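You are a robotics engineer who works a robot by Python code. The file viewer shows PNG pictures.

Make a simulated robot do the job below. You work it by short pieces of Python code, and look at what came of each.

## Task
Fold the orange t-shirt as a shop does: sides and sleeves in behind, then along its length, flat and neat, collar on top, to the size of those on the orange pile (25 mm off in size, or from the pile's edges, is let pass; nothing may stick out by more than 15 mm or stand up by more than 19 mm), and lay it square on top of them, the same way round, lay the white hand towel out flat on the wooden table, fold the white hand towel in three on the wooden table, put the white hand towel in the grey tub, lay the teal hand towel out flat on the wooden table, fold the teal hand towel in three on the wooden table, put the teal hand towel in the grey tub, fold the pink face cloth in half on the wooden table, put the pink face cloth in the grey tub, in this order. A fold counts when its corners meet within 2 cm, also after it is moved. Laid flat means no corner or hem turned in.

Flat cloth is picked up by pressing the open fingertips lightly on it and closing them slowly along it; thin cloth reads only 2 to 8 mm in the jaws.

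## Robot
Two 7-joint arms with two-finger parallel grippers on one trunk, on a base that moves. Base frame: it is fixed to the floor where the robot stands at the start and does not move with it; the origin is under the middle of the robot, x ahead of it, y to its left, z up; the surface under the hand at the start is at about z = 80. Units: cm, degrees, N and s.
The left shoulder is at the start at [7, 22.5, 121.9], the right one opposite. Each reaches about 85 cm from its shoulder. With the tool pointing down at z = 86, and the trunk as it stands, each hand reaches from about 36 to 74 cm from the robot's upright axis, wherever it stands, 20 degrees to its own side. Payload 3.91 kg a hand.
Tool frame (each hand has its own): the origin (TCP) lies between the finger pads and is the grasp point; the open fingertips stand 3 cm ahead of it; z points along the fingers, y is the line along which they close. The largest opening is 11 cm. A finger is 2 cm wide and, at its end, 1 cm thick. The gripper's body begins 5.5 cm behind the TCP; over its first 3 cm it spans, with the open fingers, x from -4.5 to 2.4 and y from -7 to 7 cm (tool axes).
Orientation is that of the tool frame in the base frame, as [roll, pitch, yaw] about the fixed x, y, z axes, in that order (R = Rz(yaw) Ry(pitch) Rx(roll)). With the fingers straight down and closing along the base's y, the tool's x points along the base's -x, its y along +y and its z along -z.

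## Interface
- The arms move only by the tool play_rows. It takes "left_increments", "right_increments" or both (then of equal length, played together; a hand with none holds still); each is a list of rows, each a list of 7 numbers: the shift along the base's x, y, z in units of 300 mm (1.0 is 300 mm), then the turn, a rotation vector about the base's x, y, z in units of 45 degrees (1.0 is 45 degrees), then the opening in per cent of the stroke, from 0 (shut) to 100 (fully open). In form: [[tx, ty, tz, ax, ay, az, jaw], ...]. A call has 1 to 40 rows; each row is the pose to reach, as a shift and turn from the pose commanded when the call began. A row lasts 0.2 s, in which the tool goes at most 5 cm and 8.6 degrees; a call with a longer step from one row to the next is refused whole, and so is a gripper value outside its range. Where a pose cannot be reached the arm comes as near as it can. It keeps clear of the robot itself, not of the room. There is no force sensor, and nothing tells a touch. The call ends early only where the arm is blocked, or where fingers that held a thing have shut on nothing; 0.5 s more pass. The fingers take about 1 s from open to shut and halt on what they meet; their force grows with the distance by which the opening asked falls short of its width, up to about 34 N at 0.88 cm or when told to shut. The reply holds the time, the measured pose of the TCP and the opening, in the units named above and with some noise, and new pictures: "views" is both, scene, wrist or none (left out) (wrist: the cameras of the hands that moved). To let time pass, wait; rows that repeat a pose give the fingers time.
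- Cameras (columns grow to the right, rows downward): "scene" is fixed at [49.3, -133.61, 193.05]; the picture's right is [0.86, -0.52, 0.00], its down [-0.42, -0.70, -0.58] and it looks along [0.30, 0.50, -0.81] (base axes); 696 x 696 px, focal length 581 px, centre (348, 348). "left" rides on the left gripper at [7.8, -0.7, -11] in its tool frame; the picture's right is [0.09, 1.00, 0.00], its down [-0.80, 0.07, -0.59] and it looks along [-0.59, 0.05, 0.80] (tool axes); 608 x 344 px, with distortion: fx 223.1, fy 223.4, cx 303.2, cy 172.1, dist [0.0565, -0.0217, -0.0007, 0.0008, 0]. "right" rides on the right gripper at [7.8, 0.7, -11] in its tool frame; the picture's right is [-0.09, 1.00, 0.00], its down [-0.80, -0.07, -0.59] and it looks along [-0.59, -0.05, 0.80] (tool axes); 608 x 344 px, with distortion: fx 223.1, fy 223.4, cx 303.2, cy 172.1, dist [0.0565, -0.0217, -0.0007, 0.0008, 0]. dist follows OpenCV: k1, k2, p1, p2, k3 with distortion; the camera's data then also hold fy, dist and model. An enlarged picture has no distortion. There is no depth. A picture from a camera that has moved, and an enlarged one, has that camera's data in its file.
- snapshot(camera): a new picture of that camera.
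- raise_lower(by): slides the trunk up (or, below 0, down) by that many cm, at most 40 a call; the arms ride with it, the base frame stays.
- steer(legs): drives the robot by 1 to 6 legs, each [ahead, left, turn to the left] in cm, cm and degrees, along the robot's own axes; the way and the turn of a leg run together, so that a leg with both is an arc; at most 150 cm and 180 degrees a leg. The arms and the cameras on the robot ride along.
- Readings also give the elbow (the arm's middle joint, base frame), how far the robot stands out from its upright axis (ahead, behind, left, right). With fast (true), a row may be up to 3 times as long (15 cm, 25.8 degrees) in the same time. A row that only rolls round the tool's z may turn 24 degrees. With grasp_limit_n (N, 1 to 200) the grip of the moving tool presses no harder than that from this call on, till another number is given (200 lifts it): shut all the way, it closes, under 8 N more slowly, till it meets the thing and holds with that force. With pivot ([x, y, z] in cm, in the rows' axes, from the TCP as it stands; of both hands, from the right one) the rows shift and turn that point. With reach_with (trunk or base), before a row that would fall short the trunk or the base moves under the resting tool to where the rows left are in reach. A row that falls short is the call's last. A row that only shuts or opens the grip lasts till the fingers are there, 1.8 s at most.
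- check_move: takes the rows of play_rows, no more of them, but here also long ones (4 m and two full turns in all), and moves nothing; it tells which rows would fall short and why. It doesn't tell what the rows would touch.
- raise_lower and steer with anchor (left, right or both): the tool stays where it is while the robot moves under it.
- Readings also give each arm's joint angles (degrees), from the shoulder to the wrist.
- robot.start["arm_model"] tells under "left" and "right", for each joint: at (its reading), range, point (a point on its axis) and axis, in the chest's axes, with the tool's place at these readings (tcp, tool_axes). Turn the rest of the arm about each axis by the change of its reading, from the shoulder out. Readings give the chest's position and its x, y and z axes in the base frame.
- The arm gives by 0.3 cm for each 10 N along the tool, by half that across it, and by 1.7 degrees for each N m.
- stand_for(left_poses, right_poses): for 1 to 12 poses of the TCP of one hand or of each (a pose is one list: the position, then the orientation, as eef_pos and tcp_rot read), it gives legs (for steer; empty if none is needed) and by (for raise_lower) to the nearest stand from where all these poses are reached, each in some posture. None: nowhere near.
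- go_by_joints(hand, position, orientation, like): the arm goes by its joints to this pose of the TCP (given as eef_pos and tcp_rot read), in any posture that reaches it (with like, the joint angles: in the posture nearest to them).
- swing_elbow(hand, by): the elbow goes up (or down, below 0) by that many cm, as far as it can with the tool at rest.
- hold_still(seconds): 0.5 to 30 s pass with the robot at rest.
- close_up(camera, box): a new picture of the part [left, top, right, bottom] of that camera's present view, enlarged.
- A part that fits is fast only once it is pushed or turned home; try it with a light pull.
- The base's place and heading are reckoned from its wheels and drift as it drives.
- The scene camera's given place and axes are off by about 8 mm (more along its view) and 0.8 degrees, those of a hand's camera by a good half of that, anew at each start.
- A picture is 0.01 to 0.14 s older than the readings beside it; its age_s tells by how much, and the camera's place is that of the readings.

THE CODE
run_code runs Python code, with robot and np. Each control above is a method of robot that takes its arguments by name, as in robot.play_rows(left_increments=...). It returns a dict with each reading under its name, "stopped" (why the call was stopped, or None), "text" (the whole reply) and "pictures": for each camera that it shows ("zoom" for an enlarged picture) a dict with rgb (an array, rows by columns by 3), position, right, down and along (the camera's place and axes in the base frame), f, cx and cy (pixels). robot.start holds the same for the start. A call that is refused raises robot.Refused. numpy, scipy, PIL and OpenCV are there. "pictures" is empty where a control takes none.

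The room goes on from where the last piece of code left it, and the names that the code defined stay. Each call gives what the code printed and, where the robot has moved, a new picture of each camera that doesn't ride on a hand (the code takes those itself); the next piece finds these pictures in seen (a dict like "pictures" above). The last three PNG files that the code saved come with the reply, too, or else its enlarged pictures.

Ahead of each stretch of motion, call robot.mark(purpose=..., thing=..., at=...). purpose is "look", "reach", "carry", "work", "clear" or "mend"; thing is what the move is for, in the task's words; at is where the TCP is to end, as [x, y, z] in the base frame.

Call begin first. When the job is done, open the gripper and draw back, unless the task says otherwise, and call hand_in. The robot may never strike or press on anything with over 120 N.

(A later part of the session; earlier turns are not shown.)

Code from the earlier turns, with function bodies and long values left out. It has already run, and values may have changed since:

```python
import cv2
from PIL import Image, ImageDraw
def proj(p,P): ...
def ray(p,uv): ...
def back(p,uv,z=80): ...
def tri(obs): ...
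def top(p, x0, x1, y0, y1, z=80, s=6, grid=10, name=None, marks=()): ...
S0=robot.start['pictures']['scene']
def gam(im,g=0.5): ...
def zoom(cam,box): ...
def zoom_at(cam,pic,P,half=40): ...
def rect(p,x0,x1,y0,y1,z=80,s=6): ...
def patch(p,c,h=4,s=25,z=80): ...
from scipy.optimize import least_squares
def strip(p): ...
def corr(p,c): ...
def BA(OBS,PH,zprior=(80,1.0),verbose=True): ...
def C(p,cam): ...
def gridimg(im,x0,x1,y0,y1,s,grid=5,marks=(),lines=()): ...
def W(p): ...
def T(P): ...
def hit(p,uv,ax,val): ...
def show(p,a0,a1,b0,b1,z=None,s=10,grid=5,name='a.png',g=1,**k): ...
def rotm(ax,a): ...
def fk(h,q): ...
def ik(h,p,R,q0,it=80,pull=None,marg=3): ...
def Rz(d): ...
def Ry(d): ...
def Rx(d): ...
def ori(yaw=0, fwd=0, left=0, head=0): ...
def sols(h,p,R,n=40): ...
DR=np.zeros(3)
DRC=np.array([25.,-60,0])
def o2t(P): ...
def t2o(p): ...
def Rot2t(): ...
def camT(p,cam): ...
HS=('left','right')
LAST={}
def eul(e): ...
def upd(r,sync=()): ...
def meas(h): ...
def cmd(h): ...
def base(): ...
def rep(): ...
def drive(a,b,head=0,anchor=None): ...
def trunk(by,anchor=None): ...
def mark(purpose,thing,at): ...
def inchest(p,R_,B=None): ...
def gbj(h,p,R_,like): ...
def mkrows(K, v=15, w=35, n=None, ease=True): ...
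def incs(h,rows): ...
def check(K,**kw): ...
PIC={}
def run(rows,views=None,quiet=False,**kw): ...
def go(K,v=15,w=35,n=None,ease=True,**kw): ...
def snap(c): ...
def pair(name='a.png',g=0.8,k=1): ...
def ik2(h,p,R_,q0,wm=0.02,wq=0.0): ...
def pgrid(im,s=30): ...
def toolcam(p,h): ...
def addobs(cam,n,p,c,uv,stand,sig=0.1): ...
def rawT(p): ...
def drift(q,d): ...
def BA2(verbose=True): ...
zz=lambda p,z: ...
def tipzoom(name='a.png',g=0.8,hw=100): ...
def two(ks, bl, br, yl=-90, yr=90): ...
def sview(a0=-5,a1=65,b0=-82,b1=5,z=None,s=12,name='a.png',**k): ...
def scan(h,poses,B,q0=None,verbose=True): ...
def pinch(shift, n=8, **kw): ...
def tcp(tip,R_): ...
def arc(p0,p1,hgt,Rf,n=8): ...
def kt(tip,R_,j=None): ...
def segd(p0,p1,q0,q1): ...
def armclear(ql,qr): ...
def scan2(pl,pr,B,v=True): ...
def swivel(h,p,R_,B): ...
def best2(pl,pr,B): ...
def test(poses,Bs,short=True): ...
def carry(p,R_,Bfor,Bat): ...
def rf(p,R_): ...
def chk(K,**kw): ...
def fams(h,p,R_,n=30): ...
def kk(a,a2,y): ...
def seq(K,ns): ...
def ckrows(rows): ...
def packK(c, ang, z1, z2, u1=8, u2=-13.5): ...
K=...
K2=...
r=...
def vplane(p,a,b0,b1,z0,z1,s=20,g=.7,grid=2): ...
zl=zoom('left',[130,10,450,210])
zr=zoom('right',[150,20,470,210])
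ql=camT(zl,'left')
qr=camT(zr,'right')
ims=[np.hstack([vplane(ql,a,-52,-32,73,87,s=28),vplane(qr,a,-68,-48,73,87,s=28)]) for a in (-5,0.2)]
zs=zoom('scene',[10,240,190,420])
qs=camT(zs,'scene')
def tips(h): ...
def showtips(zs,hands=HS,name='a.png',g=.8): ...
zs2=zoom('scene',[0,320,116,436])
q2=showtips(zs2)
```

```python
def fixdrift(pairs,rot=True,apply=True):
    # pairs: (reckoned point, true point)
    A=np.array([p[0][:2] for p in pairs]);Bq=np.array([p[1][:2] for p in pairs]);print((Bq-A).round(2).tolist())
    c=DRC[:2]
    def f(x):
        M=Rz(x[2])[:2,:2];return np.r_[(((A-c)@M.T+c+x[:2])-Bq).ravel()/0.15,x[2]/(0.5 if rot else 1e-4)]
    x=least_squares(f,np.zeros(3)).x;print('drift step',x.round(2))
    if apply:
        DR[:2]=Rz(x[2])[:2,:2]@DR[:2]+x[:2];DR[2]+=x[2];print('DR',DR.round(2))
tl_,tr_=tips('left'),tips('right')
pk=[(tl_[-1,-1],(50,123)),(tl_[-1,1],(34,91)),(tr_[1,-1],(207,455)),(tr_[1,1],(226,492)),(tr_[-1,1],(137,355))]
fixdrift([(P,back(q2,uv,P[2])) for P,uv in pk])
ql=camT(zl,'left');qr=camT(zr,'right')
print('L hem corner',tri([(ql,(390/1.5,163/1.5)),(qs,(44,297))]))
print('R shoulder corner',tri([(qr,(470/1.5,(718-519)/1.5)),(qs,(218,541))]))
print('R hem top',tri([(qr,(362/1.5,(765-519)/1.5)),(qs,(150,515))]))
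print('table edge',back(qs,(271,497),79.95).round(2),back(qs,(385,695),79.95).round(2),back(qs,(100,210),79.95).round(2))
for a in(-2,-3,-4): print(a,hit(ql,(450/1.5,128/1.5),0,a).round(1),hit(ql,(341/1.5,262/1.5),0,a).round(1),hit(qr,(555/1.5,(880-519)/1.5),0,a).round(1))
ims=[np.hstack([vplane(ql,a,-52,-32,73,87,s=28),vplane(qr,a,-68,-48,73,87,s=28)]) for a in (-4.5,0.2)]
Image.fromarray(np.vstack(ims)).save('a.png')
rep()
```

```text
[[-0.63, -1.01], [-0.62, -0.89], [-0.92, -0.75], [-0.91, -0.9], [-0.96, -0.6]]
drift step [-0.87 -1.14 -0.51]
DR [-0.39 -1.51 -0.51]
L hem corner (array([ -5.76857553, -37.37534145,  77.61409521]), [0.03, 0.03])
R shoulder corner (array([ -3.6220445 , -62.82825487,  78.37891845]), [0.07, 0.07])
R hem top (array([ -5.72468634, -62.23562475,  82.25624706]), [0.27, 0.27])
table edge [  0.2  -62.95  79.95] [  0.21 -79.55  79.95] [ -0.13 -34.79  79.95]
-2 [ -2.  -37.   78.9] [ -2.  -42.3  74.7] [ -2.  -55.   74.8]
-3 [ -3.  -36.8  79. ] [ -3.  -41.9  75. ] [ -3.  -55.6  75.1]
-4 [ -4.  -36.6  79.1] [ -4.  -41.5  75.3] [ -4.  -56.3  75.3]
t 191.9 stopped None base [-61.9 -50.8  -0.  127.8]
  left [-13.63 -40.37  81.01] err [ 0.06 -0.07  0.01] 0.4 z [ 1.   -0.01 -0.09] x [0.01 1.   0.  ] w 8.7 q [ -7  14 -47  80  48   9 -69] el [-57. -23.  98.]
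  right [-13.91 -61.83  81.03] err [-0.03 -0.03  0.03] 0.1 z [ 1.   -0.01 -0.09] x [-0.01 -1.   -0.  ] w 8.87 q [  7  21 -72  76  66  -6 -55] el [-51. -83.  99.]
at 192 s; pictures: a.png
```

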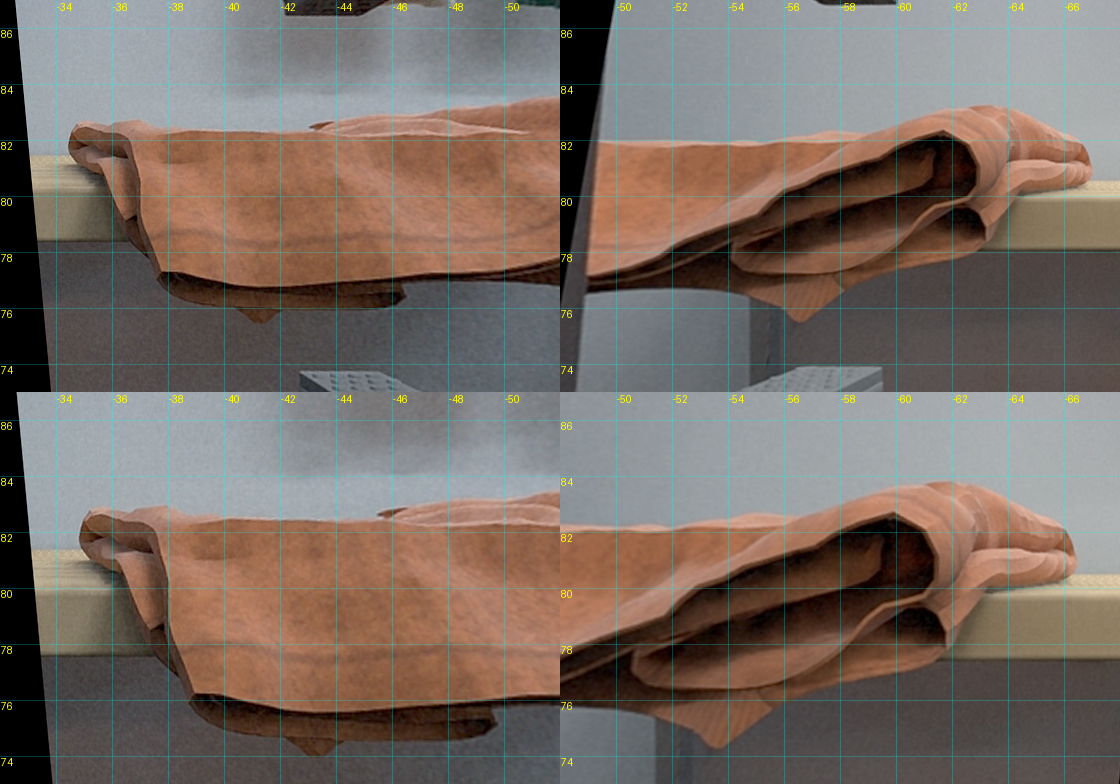

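```python
def lowtip(a,b,z,up,w,yaw):
    R_=ori(yaw,90+up);n=np.array([-np.sin(np.radians(up)),0,np.cos(np.radians(up))])
    return kt(np.array([a,b,z])+n*w/2,R_,w/11*100)
BL,BR=-39.2,-60.2
mark('reach','orange t-shirt',(-5.4,BL,79.1))
r=trunk(-10,anchor='both')
K={h:[lowtip(-8.0,b,73.3,22,8.6,y),lowtip(-1.0,b,76.2,22,8.6,y)] for h,b,y in(('left',BL,-90),('right',BR,90))}
K2={h:K[h]+[lowtip(-1.0,b,79.3,10,4.5,y),lowtip(-1.0,b,80.0,2,1,y)] for h,b,y in(('left',BL,-90),('right',BR,90))}
print(chk(K2))
r=check(K,v=8,w=30)
if 'short' not in r['text']:
    r=go(K,v=8,w=30)
    pair('b.png',k=1.5,g=.7)
    zs=zoom('scene',[0,270,150,420]);Image.fromarray(gam(zs['rgb'],.8)).save('c.png')
```

```text
t 193.9 stopped None base [-61.9 -50.8  -0.  117.9]
  left [-13.68 -40.34  81.07] err [0. 0. 0.] 0.0 z [ 1.   -0.01 -0.09] x [0.01 1.   0.  ] w 8.7 q [-10  22 -47 103  49  -4 -78] el [-58. -19.  90.]
  right [-13.95 -61.78  81.1 ] err [0. 0. 0.] 0.0 z [ 1.   -0.01 -0.09] x [-0.01 -1.   -0.  ] w 8.87 q [  9  30 -73 100  68 -16 -68] el [-50. -87.  91.]
(8, 'every row is in reach')
check 12 every row is in reach
t 197.2 stopped None base [-61.9 -50.8  -0.  117.8]
  left [ -5.35 -39.17  78.99] err [ 0.05  0.03 -0.07] 0.1 z [ 0.93 -0.    0.37] x [0. 1. 0.] w 8.7 q [  7   6 -41  61  54  36 -60] el [-50. -27.  88.]
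  right [ -5.33 -60.21  78.89] err [ 0.06 -0.01 -0.17] 0.2 z [0.93 0.   0.37] x [ 0. -1. -0.] w 8.57 q [ 12   3 -52  53  64  30 -53] el [-48. -74.  89.]
at 197 s; pictures: scene, b.png, c.png
```

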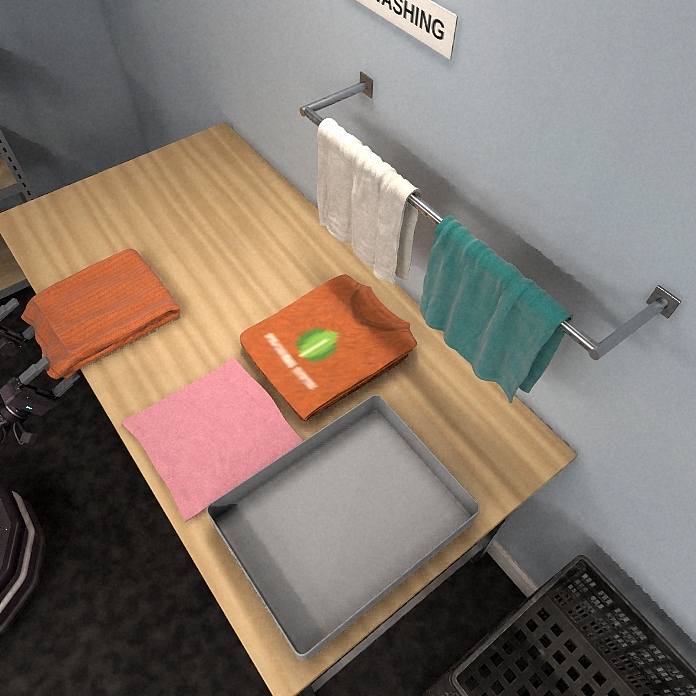

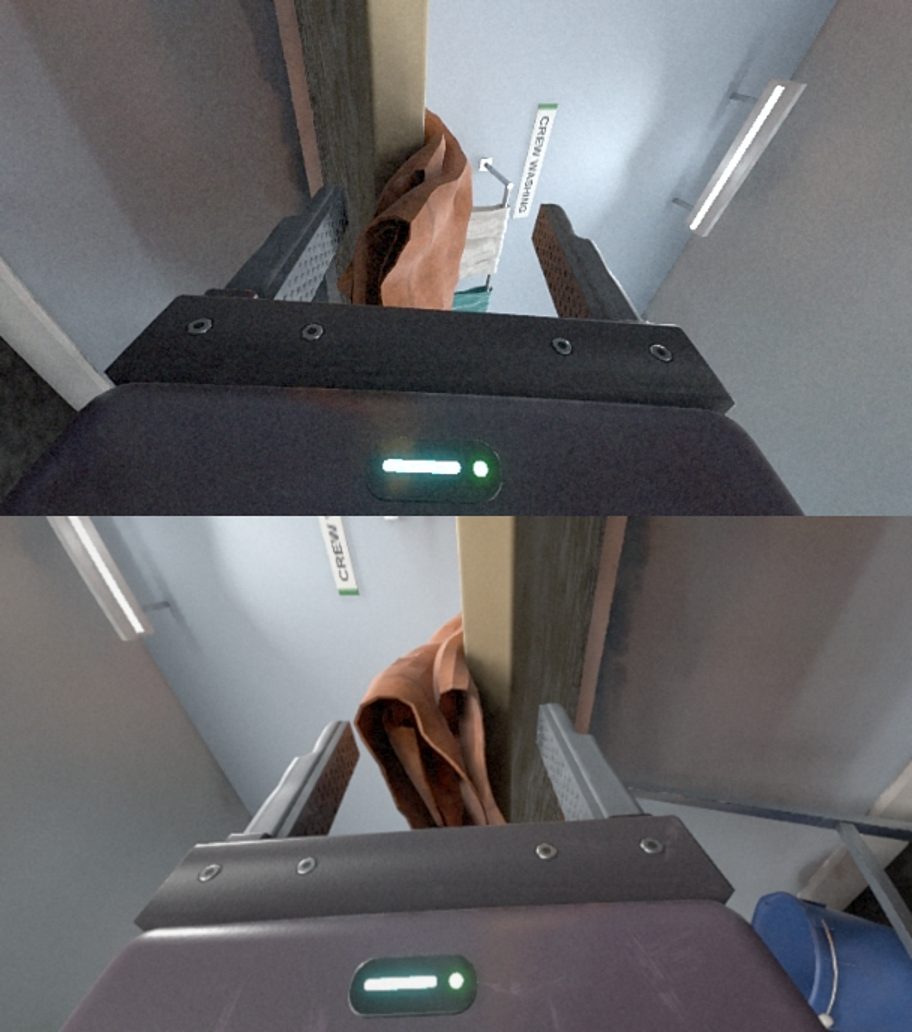

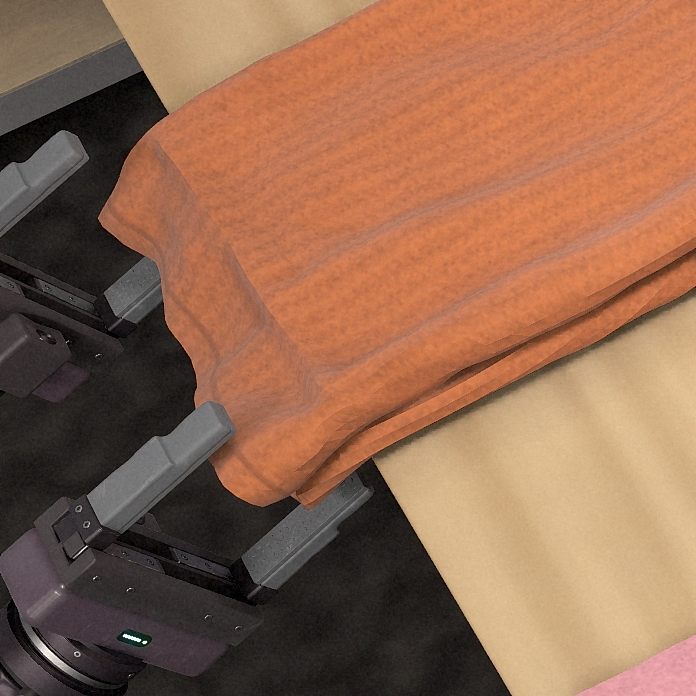

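```python
K={h:[lowtip(-1.0,b,79.3,12,5.0,y),lowtip(-0.9,b,80.1,3,2.4,y),lowtip(-0.9,b,80.2,2,1.0,y)[:2]+(0,),(None,None,0)] for h,b,y in(('left',BL,-90),('right',BR,90))}
r=run(seq(K,(7,5,3,1)))
tipzoom('b.png',g=.7,hw=130)
zs=zoom('scene',[0,270,150,420]);Image.fromarray(gam(zs['rgb'],.8)).save('c.png')
```

```text
t 200.9 stopped None base [-61.9 -50.8  -0.  117.8]
  left [ -3.95 -39.19  80.51] err [-0.03  0.01 -0.08] 0.3 z [ 1.   -0.    0.04] x [0. 1. 0.] w 0.65 q [  4  16 -44  84  44   3 -70] el [-52. -22.  89.]
  right [ -3.81 -60.25  80.48] err [ 0.1  -0.05 -0.11] 0.2 z [1.   0.   0.04] x [ 0. -1. -0.] w 0.82 q [ 10  15 -55  80  51  -1 -66] el [-49. -80.  89.]
at 201 s; pictures: scene, b.png, c.png
```

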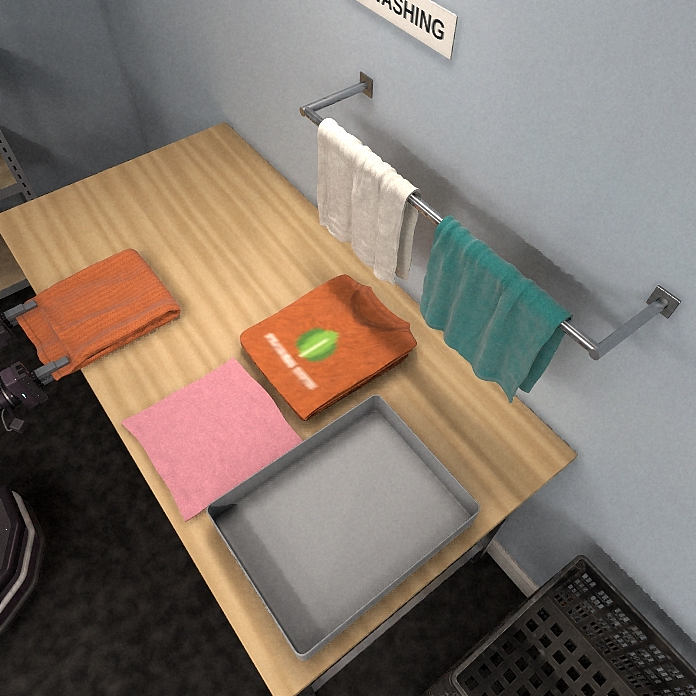

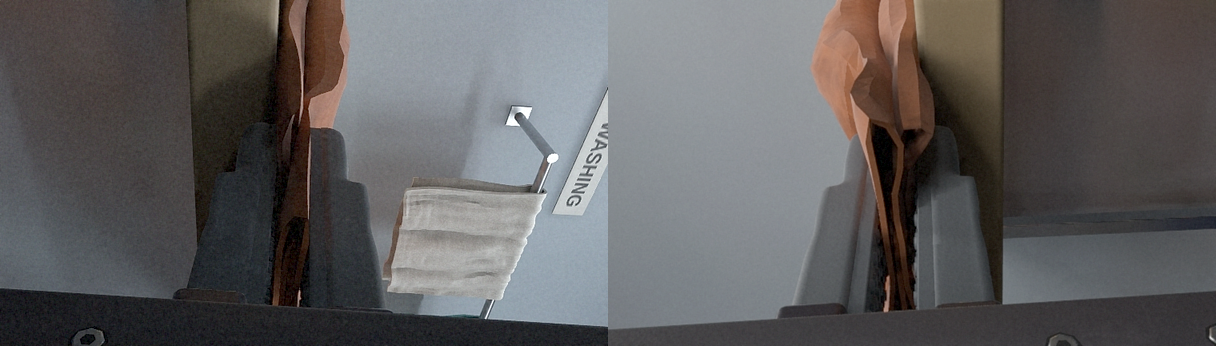

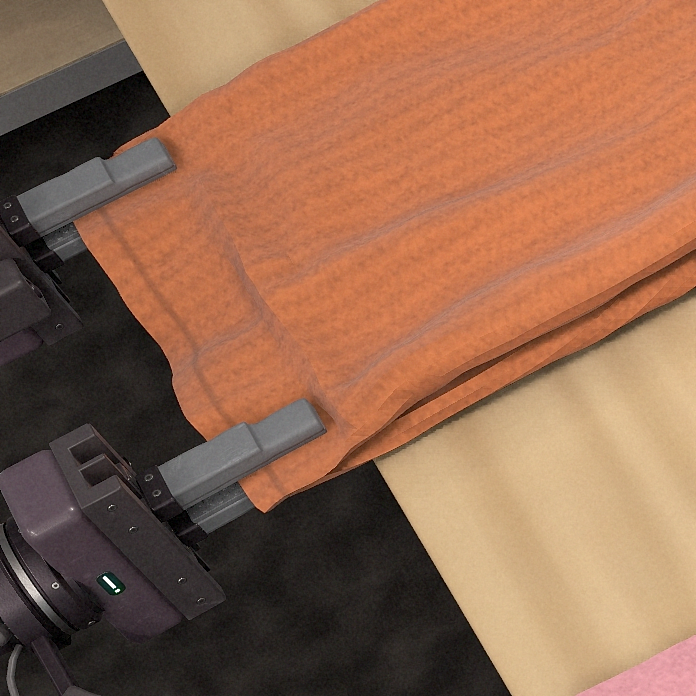

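```python
sview(-12,32,-68,-30,z=80.9,s=20,grid=2,name='a.png',g=.8)
zl=zoom('left',[200,100,400,230]);zr=zoom('right',[200,100,400,230])
Image.fromarray(np.vstack([gam(zl['rgb'],.5),gam(zr['rgb'],.5)])).resize((912,1038),Image.BICUBIC).save('b.png')
```

```text
at 201 s; pictures: a.png, b.png
```

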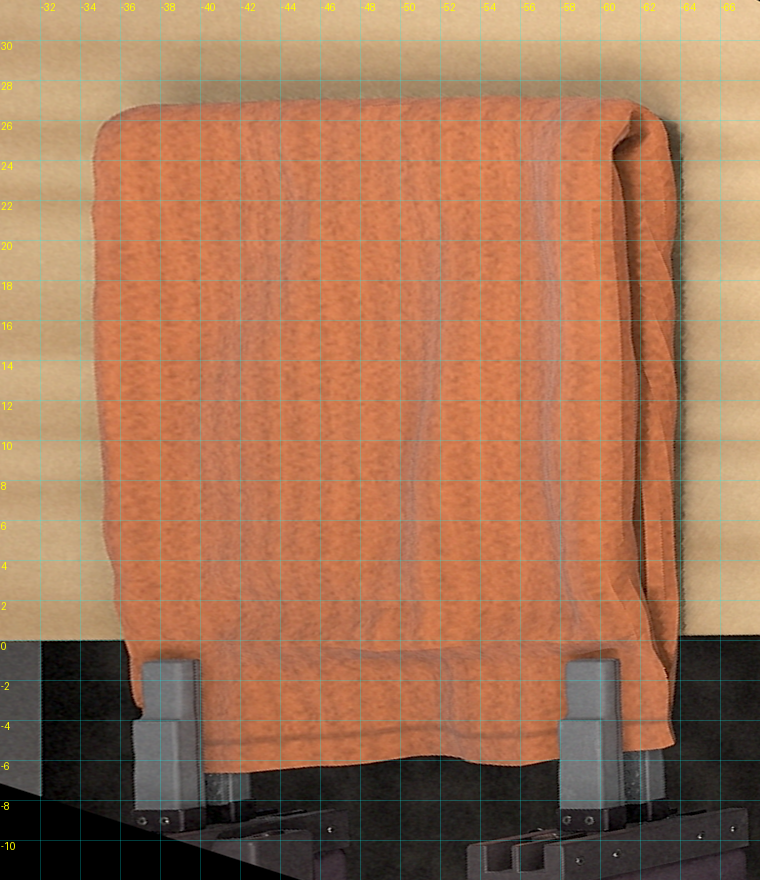

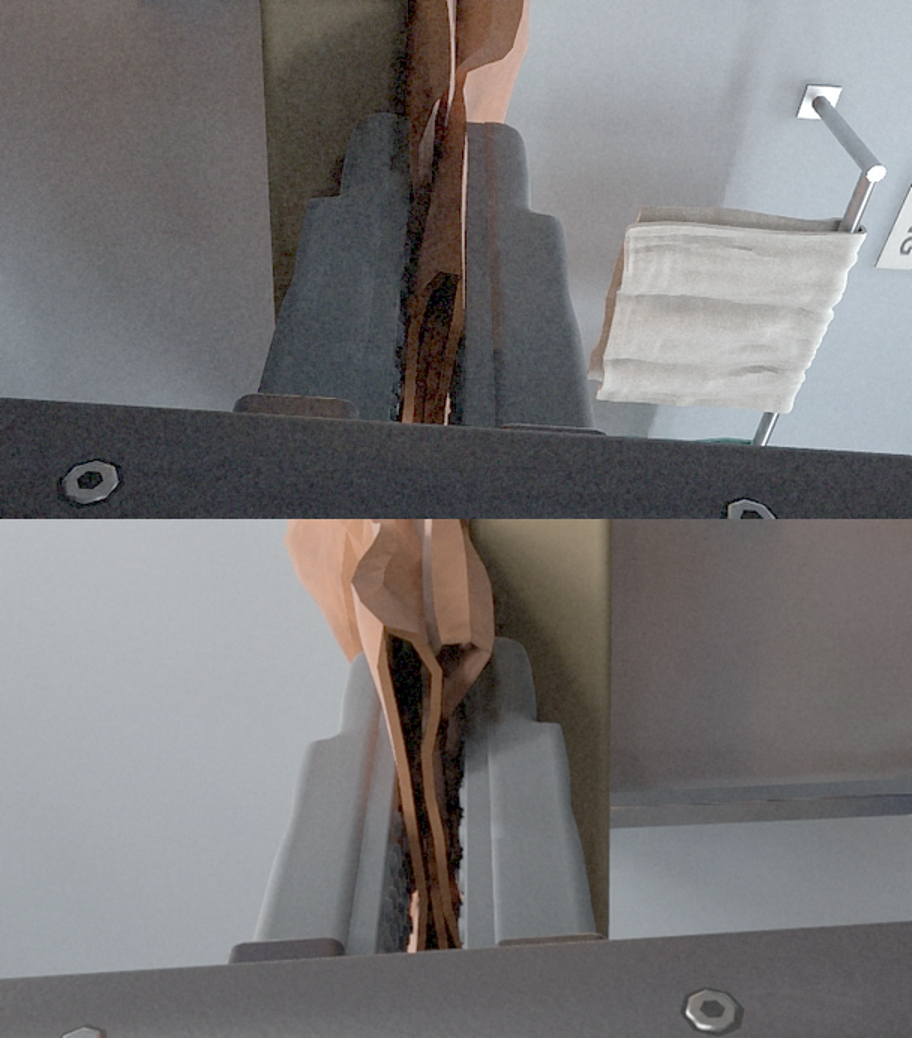

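```python
def both(ks,bl=None,br=None):
    # ks: (a, z, pitch below level[, jaw]) of the fingertips
    bl=BL if bl is None else bl;br=BR if br is None else br
    return {h:[kt((k[0],b,k[1]),ori(y,90-k[2]),k[3] if len(k)>3 else None) for k in ks] for h,b,y in(('left',bl,-90),('right',br,90))}
K=both([(-0.5,85,8),(1.5,92,26),(5,98.5,46)])
r=check(K,v=10,w=25)
if 'short' not in r['text']:
    mark('carry','orange t-shirt',(3,BL,119))
    r=go(K,v=10,w=25)
    r=trunk(18.5)
    pair('b.png',k=1.5,g=.8)
```

```text
check 13 every row is in reach
t 204.3 stopped None base [-61.9 -50.8  -0.  117.8]
  left [  2.97 -39.18 100.57] err [ 0.06  0.02 -0.09] 0.5 z [ 0.7  -0.   -0.71] x [ 0.  1. -0.] w 0.65 q [ 32   4 -22 100  19 -87 -86] el [-37. -27.  94.]
  right [  3.02 -60.14 100.5 ] err [ 0.1   0.06 -0.16] 0.2 z [ 0.69  0.   -0.72] x [ 0. -1. -0.] w 0.82 q [ 35   3 -28  97  22 -87 -84] el [-36. -75.  94.]
t 207.2 stopped None base [-61.9 -50.8  -0.  136.3]
  left [  3.02 -39.21 119.01] err [0. 0. 0.] 0.0 z [ 0.69 -0.   -0.72] x [0. 1. 0.] w 0.65 q [ 32   4 -23 100  19 -88 -85] el [-37. -27. 112.]
  right [  3.13 -60.18 118.9 ] err [0. 0. 0.] 0.0 z [ 0.69  0.   -0.72] x [ 0. -1. -0.] w 0.82 q [ 35   3 -28  97  22 -87 -84] el [-36. -75. 113.]
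at 208 s; pictures: scene, b.png
```

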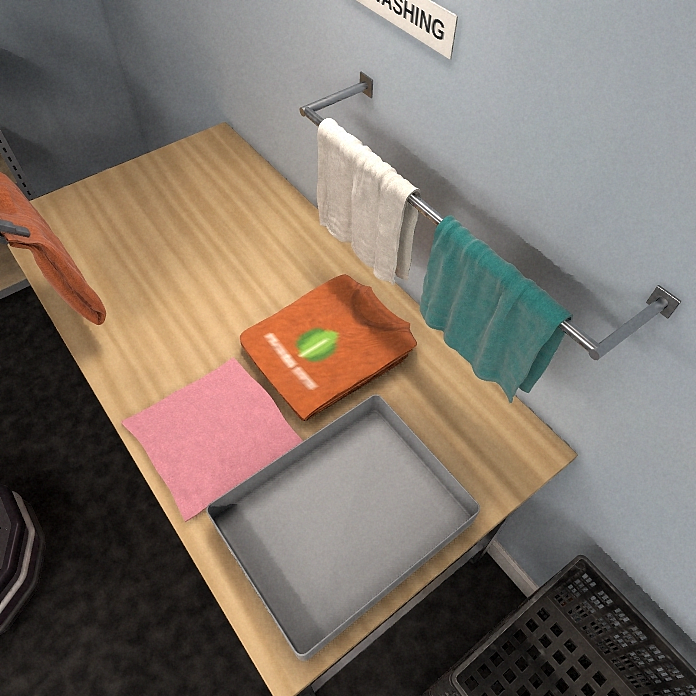

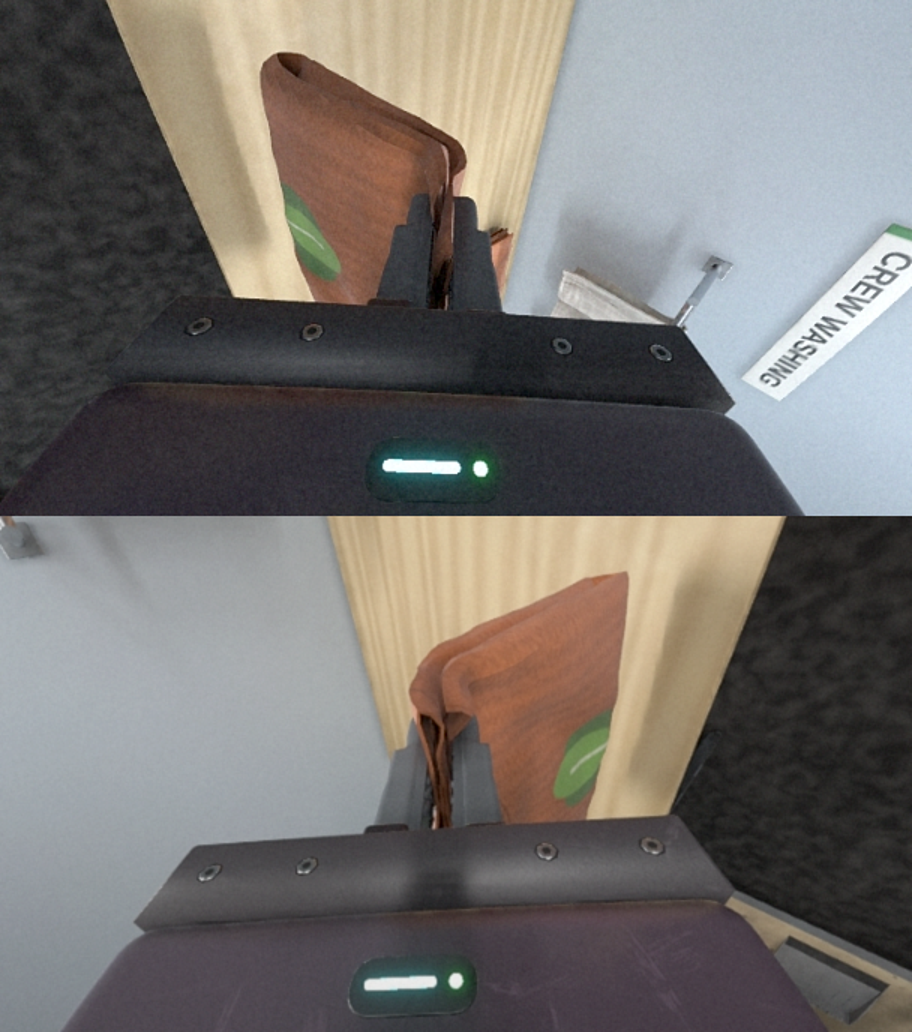

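```python
Bn=base();BP=(-20,-94.05,0,Bn[3]);PLb,PRb=-82.45,-103.45
def toN(K,Bfor): return {h:[carry(k[0],k[1],Bfor,Bn)+(k[2],) for k in K[h]] for h in K}
Kp=both([(26,117,50),(26,110,52),(34,108,56),(45,101.5,62),(54,94,64),(56,92,62)],PLb,PRb)
BP=(-20,-92.95,0,Bn[3])
print(chk(toN(Kp,BP)))
for h in HS: scan(h,[k[:2] for k in Kp[h]],BP)
```

```text
(18, 'every row is in reach')
   left [ 24.1 -82.4 119.3] [  16   20  -34  138    7 -107  -58] err 0.0 marg 6 el [ -4. -61. 109.]
   left [ 24.2 -82.4 112.4] [ 11  27 -39 134  13 -96 -57] err 0.0 marg 10 el [ -7. -58. 110.]
   left [ 32.3 -82.4 110.5] [ 14  12 -28 117   7 -94 -67] err 0.0 marg 21 el [ -4. -65. 108.]
   left [ 43.6 -82.4 104.1] [ 27   0 -19  84   0 -83 -71] err 0.0 marg 23 el [  2. -71. 111.]
   left [ 52.7 -82.4  96.7] [ 47  -3 -20  41 -10 -62 -62] err 0.0 marg 20 el [ 10. -72. 117.]
   left [ 54.6 -82.4  94.6] [ 55  -4 -25  25 -12 -51 -57] err 0.0 marg 19 el [ 12. -73. 121.]
   right [  24.1 -103.4  119.3] [  25   29  -45  138   29 -108  -66] err 0.0 marg 6 el [  -1. -129.  113.]
   right [  24.2 -103.4  112.4] [ 20  34 -52 134  38 -98 -69] err 0.0 marg 10 el [  -3. -131.  112.]
   right [  32.3 -103.4  110.5] [ 16  14 -33 116  25 -94 -79] err 0.0 marg 21 el [  -3. -122.  109.]
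   right [  43.6 -103.4  104.1] [ 27  -1 -19  84   9 -83 -80] err 0.0 marg 22 el [   2. -114.  110.]
   right [  52.7 -103.4   96.7] [ 47  -3 -18  42  -8 -62 -65] err 0.0 marg 20 el [  10. -113.  117.]
   right [  54.6 -103.4   94.6] [ 54  -4 -24  26 -12 -51 -58] err 0.0 marg 19 el [  12. -113.  121.]
at 211 s; pictures: scene
```

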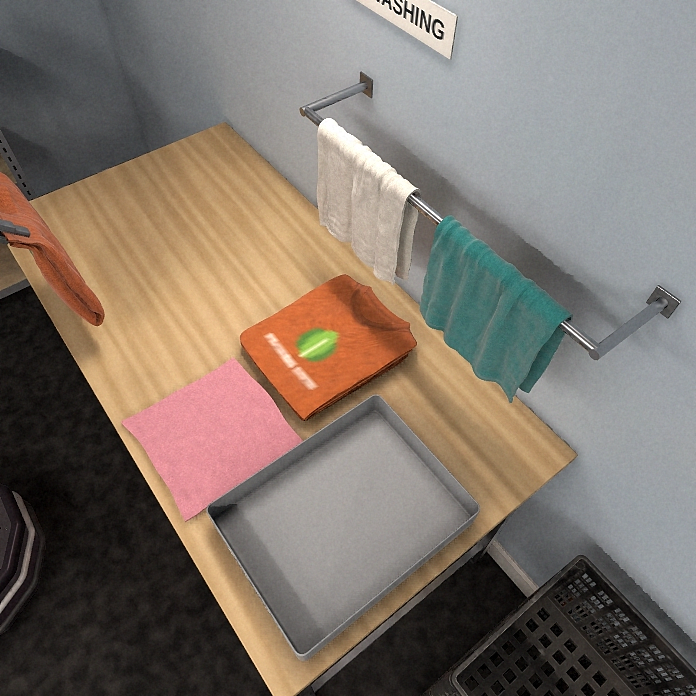

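```python
mark('carry','orange t-shirt',(24.5,PLb,119))
r=drive(-40.3,-94.0,0)
r=drive(-20,-93.3,0,anchor='both')
r=robot.hold_still(seconds=1.0);upd(r)
pair('b.png',k=1.5,g=.8)
zs=zoom('scene',[90,230,350,490]);q2=showtips(zs,name='c.png')
ims=[np.array(show(camT(PIC[c],c),10,70,-116,-72,z=84.9,s=12,name=None,g=.8)) for c in HS]
Image.fromarray(np.hstack(ims)).save('a.png')
```

```text
t 214.1 stopped None base [-40.5 -93.5   0.1 136.3]
  left [ 24.57 -81.07 119.03] err [0. 0. 0.] 0.0 z [ 0.69  0.   -0.72] x [-0.  1.  0.] w 0.65 q [ 33   4 -23 100  19 -88 -85] el [-16. -69. 112.]
  right [  24.8  -102.02  118.96] err [0. 0. 0.] 0.0 z [ 0.69  0.01 -0.72] x [ 0.01 -1.   -0.  ] w 0.82 q [ 35   3 -28  97  22 -87 -84] el [ -15. -117.  113.]
t 218.9 stopped None base [-20.2 -92.7   0.2 136.3]
  left [ 24.38 -80.84 119.08] err [0. 0. 0.] 0.0 z [ 0.7   0.01 -0.72] x [-0.01  1.    0.  ] w 0.65 q [  18   32  -40  141   22 -102  -62] el [ -3. -56. 112.]
  right [  24.71 -101.77  119.05] err [0. 0. 0.] 0.0 z [ 0.7   0.01 -0.72] x [ 0.01 -1.    0.  ] w 0.82 q [  28   32  -51  138   25 -104  -57] el [   1. -130.  114.]
left (-1, -1) [ 26.3 -81.8 116.7] 249.9 68.4
left (-1, 1) [ 26.3 -79.9 116.7] 236.6 52.1
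left (1, -1) [ 26.8 -81.8 117.1] 254.6 60.7
left (1, 1) [ 26.8 -79.9 117.1] 241.2 44.4
right (-1, -1) [  27.2 -100.8  117.1] 404.7 237.6
right (-1, 1) [  27.2 -102.7  117.1] 420.9 257.2
right (1, -1) [  26.6 -100.8  116.6] 397.9 247.8
right (1, 1) [  26.6 -102.7  116.6] 414.0 267.4
at 220 s; pictures: scene, b.png, c.png, a.png
```

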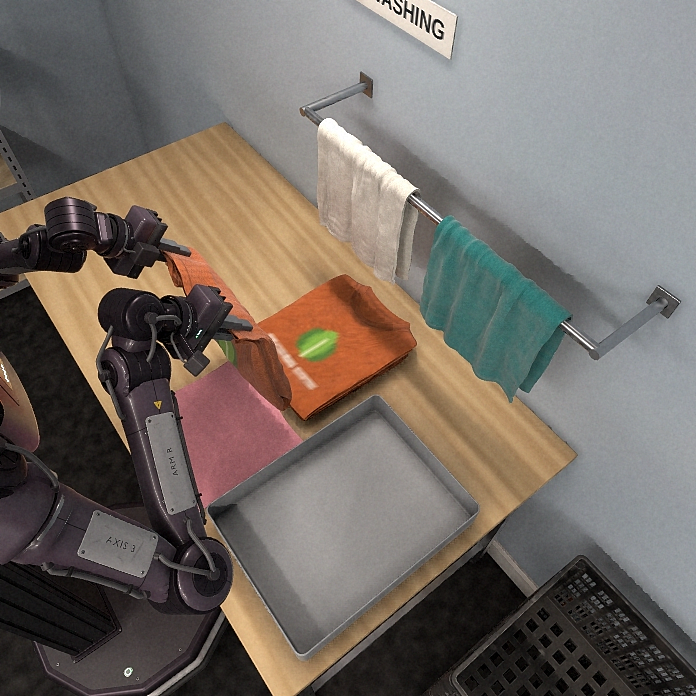

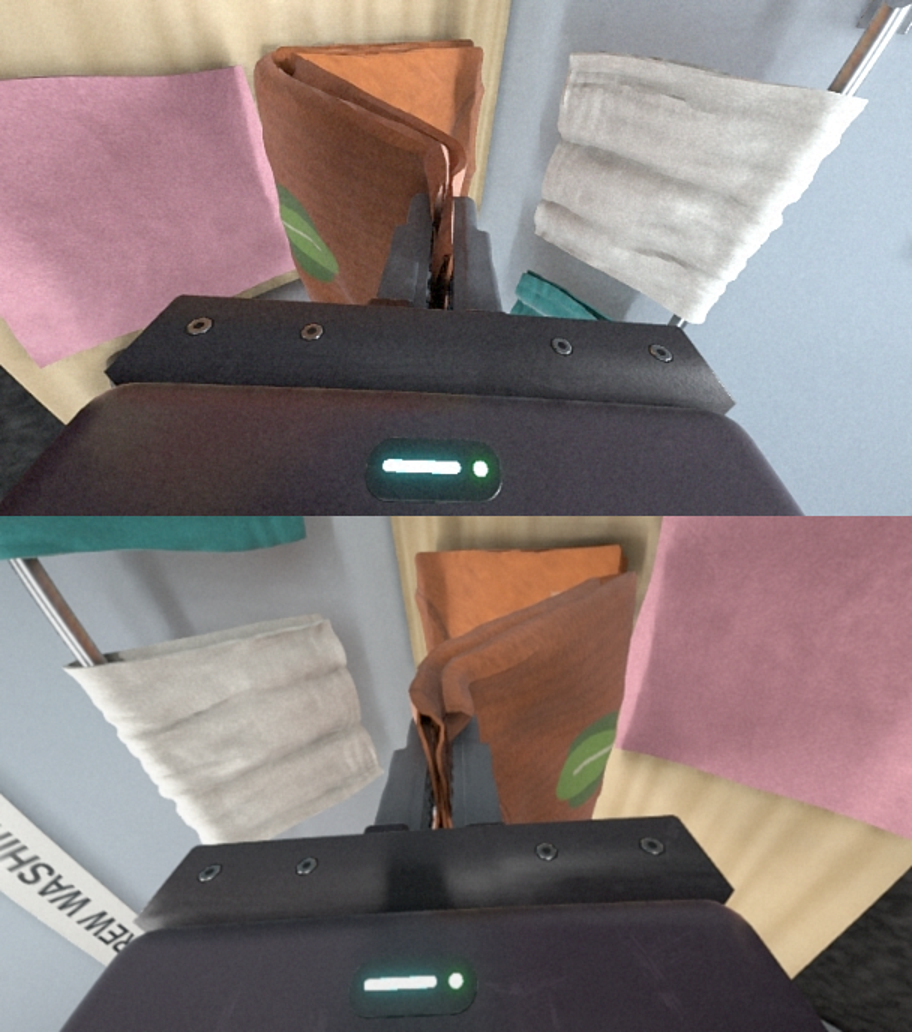

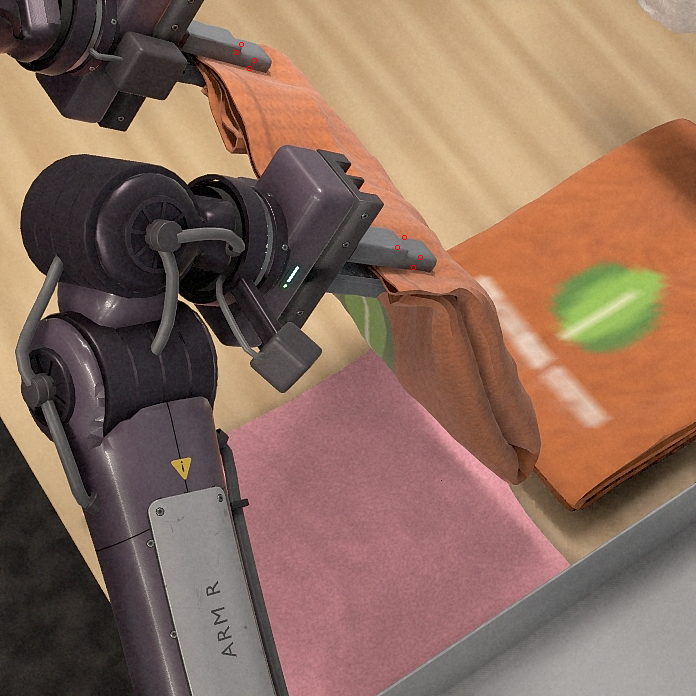

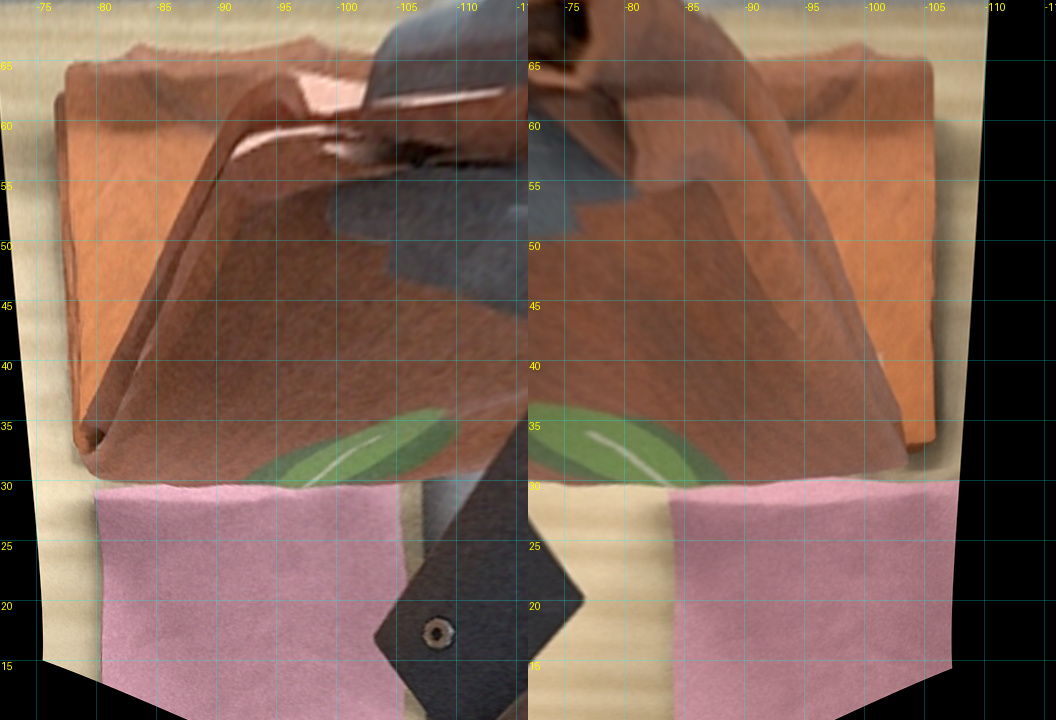

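```python
DR[:2]+=[0.3,-1.2]
ql=camT(PIC['left'],'left');qr=camT(PIC['right'],'right')
print('fold R',tri([(qr,(634/1.5,57/1.5)),(q2,(520,483))]))
print('fold L',hit(ql,(262/1.5,55/1.5),2,90).round(1))
print('white hem L',tri([(ql,(569/1.5,55/1.5)),(qr,(378/1.5,(775-516)/1.5))]))
print('white hem R',tri([(ql,(538/1.5,232/1.5)),(qr,(327/1.5,(618-516)/1.5))]))
print('white top L',tri([(ql,(866/1.5,98/1.5)),(camT(S0,'scene'),(326,119))]),'top R',tri([(qr,(64/1.5,(666-516)/1.5)),(ql,(705/1.5,322/1.5))]))
rep()
```

```text
fold R (array([  29.80882028, -105.53801315,   90.06224205]), [0.07, 0.07])
fold L [ 29.8 -79.4  90. ]
white hem L (array([ 59.68259546, -77.45023813, 103.43166902]), [0.46, 0.46])
white hem R (array([  61.83562365, -101.91284628,  104.11586223]), [0.2, 0.2])
white top L (array([ 61.36072989, -77.38071288, 128.29819479]), [0.24, 0.24]) top R (array([  62.46234941, -102.89166145,  128.76029625]), [0.22, 0.22])
t 220.1 stopped None base [-19.9 -93.9   0.2 136.3]
  left [ 24.77 -82.04 119.06] err [ 0.09  0.   -0.02] 0.2 z [ 0.69  0.01 -0.72] x [-0.01  1.    0.  ] w 0.65 q [  18   32  -40  141   22 -102  -62] el [ -3. -57. 112.]
  right [  25.09 -102.98  119.01] err [ 0.08 -0.01 -0.04] 0.2 z [ 0.7   0.01 -0.72] x [ 0.01 -1.   -0.  ] w 0.82 q [  28   32  -51  138   25 -104  -57] el [   1. -131.  114.]
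at 220 s; pictures: none, as the robot has not moved
```

```python
PLb,PRb=-82.5,-103.5
K=both([(27.2,113,50),(27.8,110.4,54),(31.5,109.3,58),(37,106.3,62),(43.5,101.5,65),(49,97,66),(52.8,93.8,66)],PLb,PRb)
r=check(K,v=7,w=25)
if 'short' not in r['text']:
    mark('carry','orange t-shirt',K['left'][-1][0])
    r=go(K,v=7,w=25)
    pair('b.png',k=1.5,g=.8)
    zs=zoom('scene',[200,220,430,450]);Image.fromarray(gam(zs['rgb'],.8)).save('c.png')
    ims=[np.array(show(camT(PIC[c],c),22,70,-112,-74,z=86,s=14,name=None,g=.8)) for c in HS]
    Image.fromarray(np.hstack(ims)).save('a.png')
```

```text
check 29 every row is in reach
t 227.1 stopped None base [-19.9 -93.9   0.2 136.3]
  left [ 51.64 -82.44  96.53] err [ 0.06  0.06 -0.01] 0.1 z [ 0.41  0.   -0.91] x [-0.  1.  0.] w 0.65 q [ 40  -8 -10  51  13 -68 -90] el [  8. -76. 115.]
  right [  51.63 -103.48   96.48] err [ 0.05  0.02 -0.06] 0.3 z [ 0.41  0.   -0.91] x [ 0. -1. -0.] w 0.82 q [ 41 -10 -12  49  15 -67 -90] el [   8. -111.  116.]
at 228 s; pictures: scene, b.png, c.png, a.png
```

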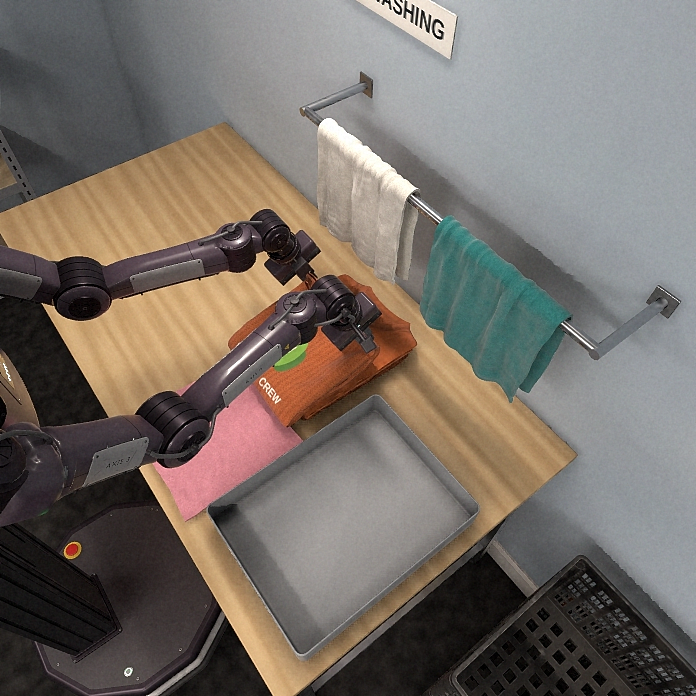

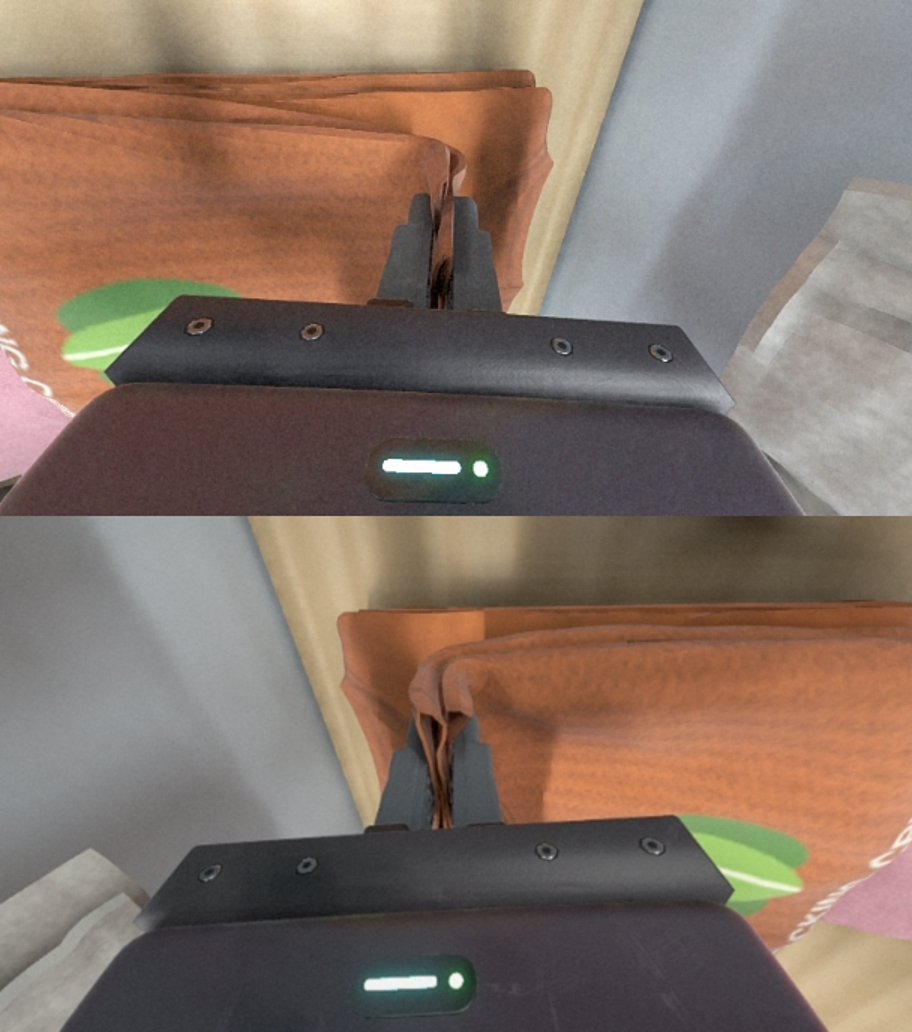

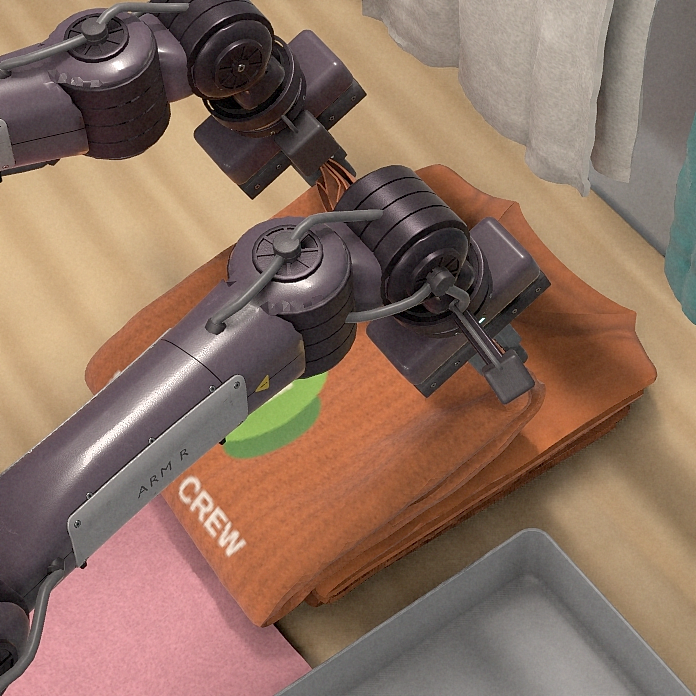

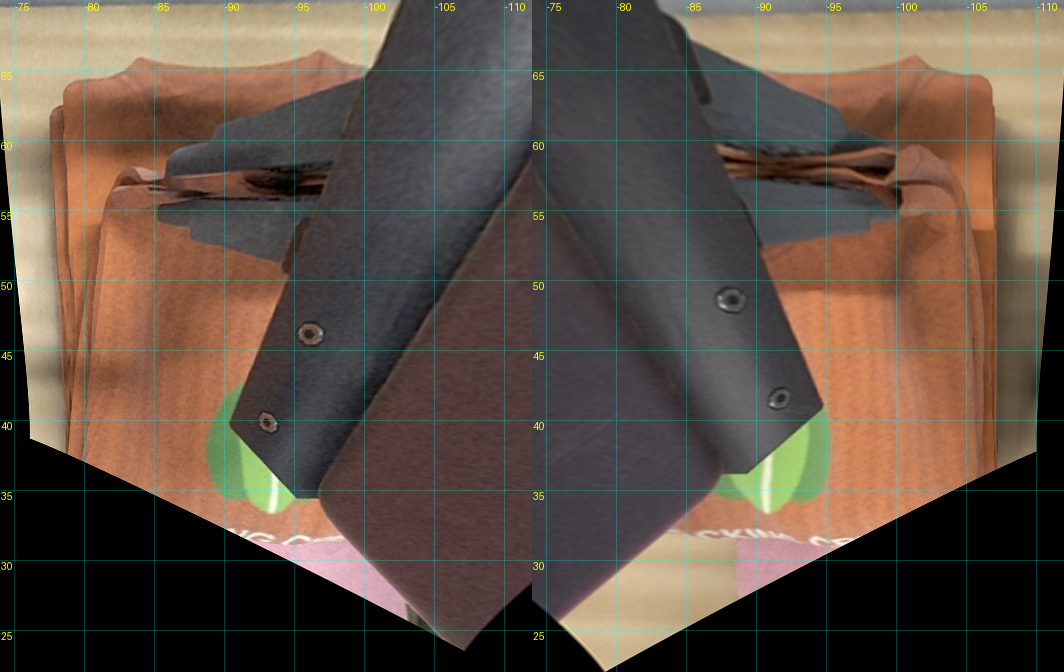

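```python
K=both([(55.5,93,63),(57.6,92,61)],PLb,PRb)
r=check(K,v=4,w=25)
if 'short' not in r['text']:
    mark('carry','orange t-shirt',K['left'][-1][0])
    r=go(K,v=4,w=25)
    pair('b.png',k=1.5,g=.8)
    zs=zoom('scene',[200,220,430,450]);Image.fromarray(gam(zs['rgb'],.8)).save('c.png')
    ims=[np.array(show(camT(zs,'scene'),22,70,-112,-74,z=86,s=14,name=None,g=.8))]+[np.array(show(camT(PIC[c],c),22,70,-112,-74,z=87,s=14,name=None,g=.8)) for c in HS]
    Image.fromarray(np.hstack(ims)).save('a.png')
```

```text
check 9 every row is in reach
t 230.7 stopped None base [-19.9 -93.9   0.2 136.3]
  left [ 56.14 -82.48  94.6 ] err [-0.01  0.02 -0.02] 0.2 z [ 0.48 -0.   -0.87] x [ 0.  1. -0.] w 0.65 q [ 52  -9  -7  29   8 -51 -86] el [ 12. -77. 120.]
  right [  56.52 -103.44   94.44] err [ 0.38  0.06 -0.18] 0.4 z [ 0.48  0.   -0.88] x [ 0. -1. -0.] w 0.82 q [ 57 -11  -8  18   8 -48 -84] el [  13. -111.  122.]
at 231 s; pictures: scene, b.png, c.png, a.png
```

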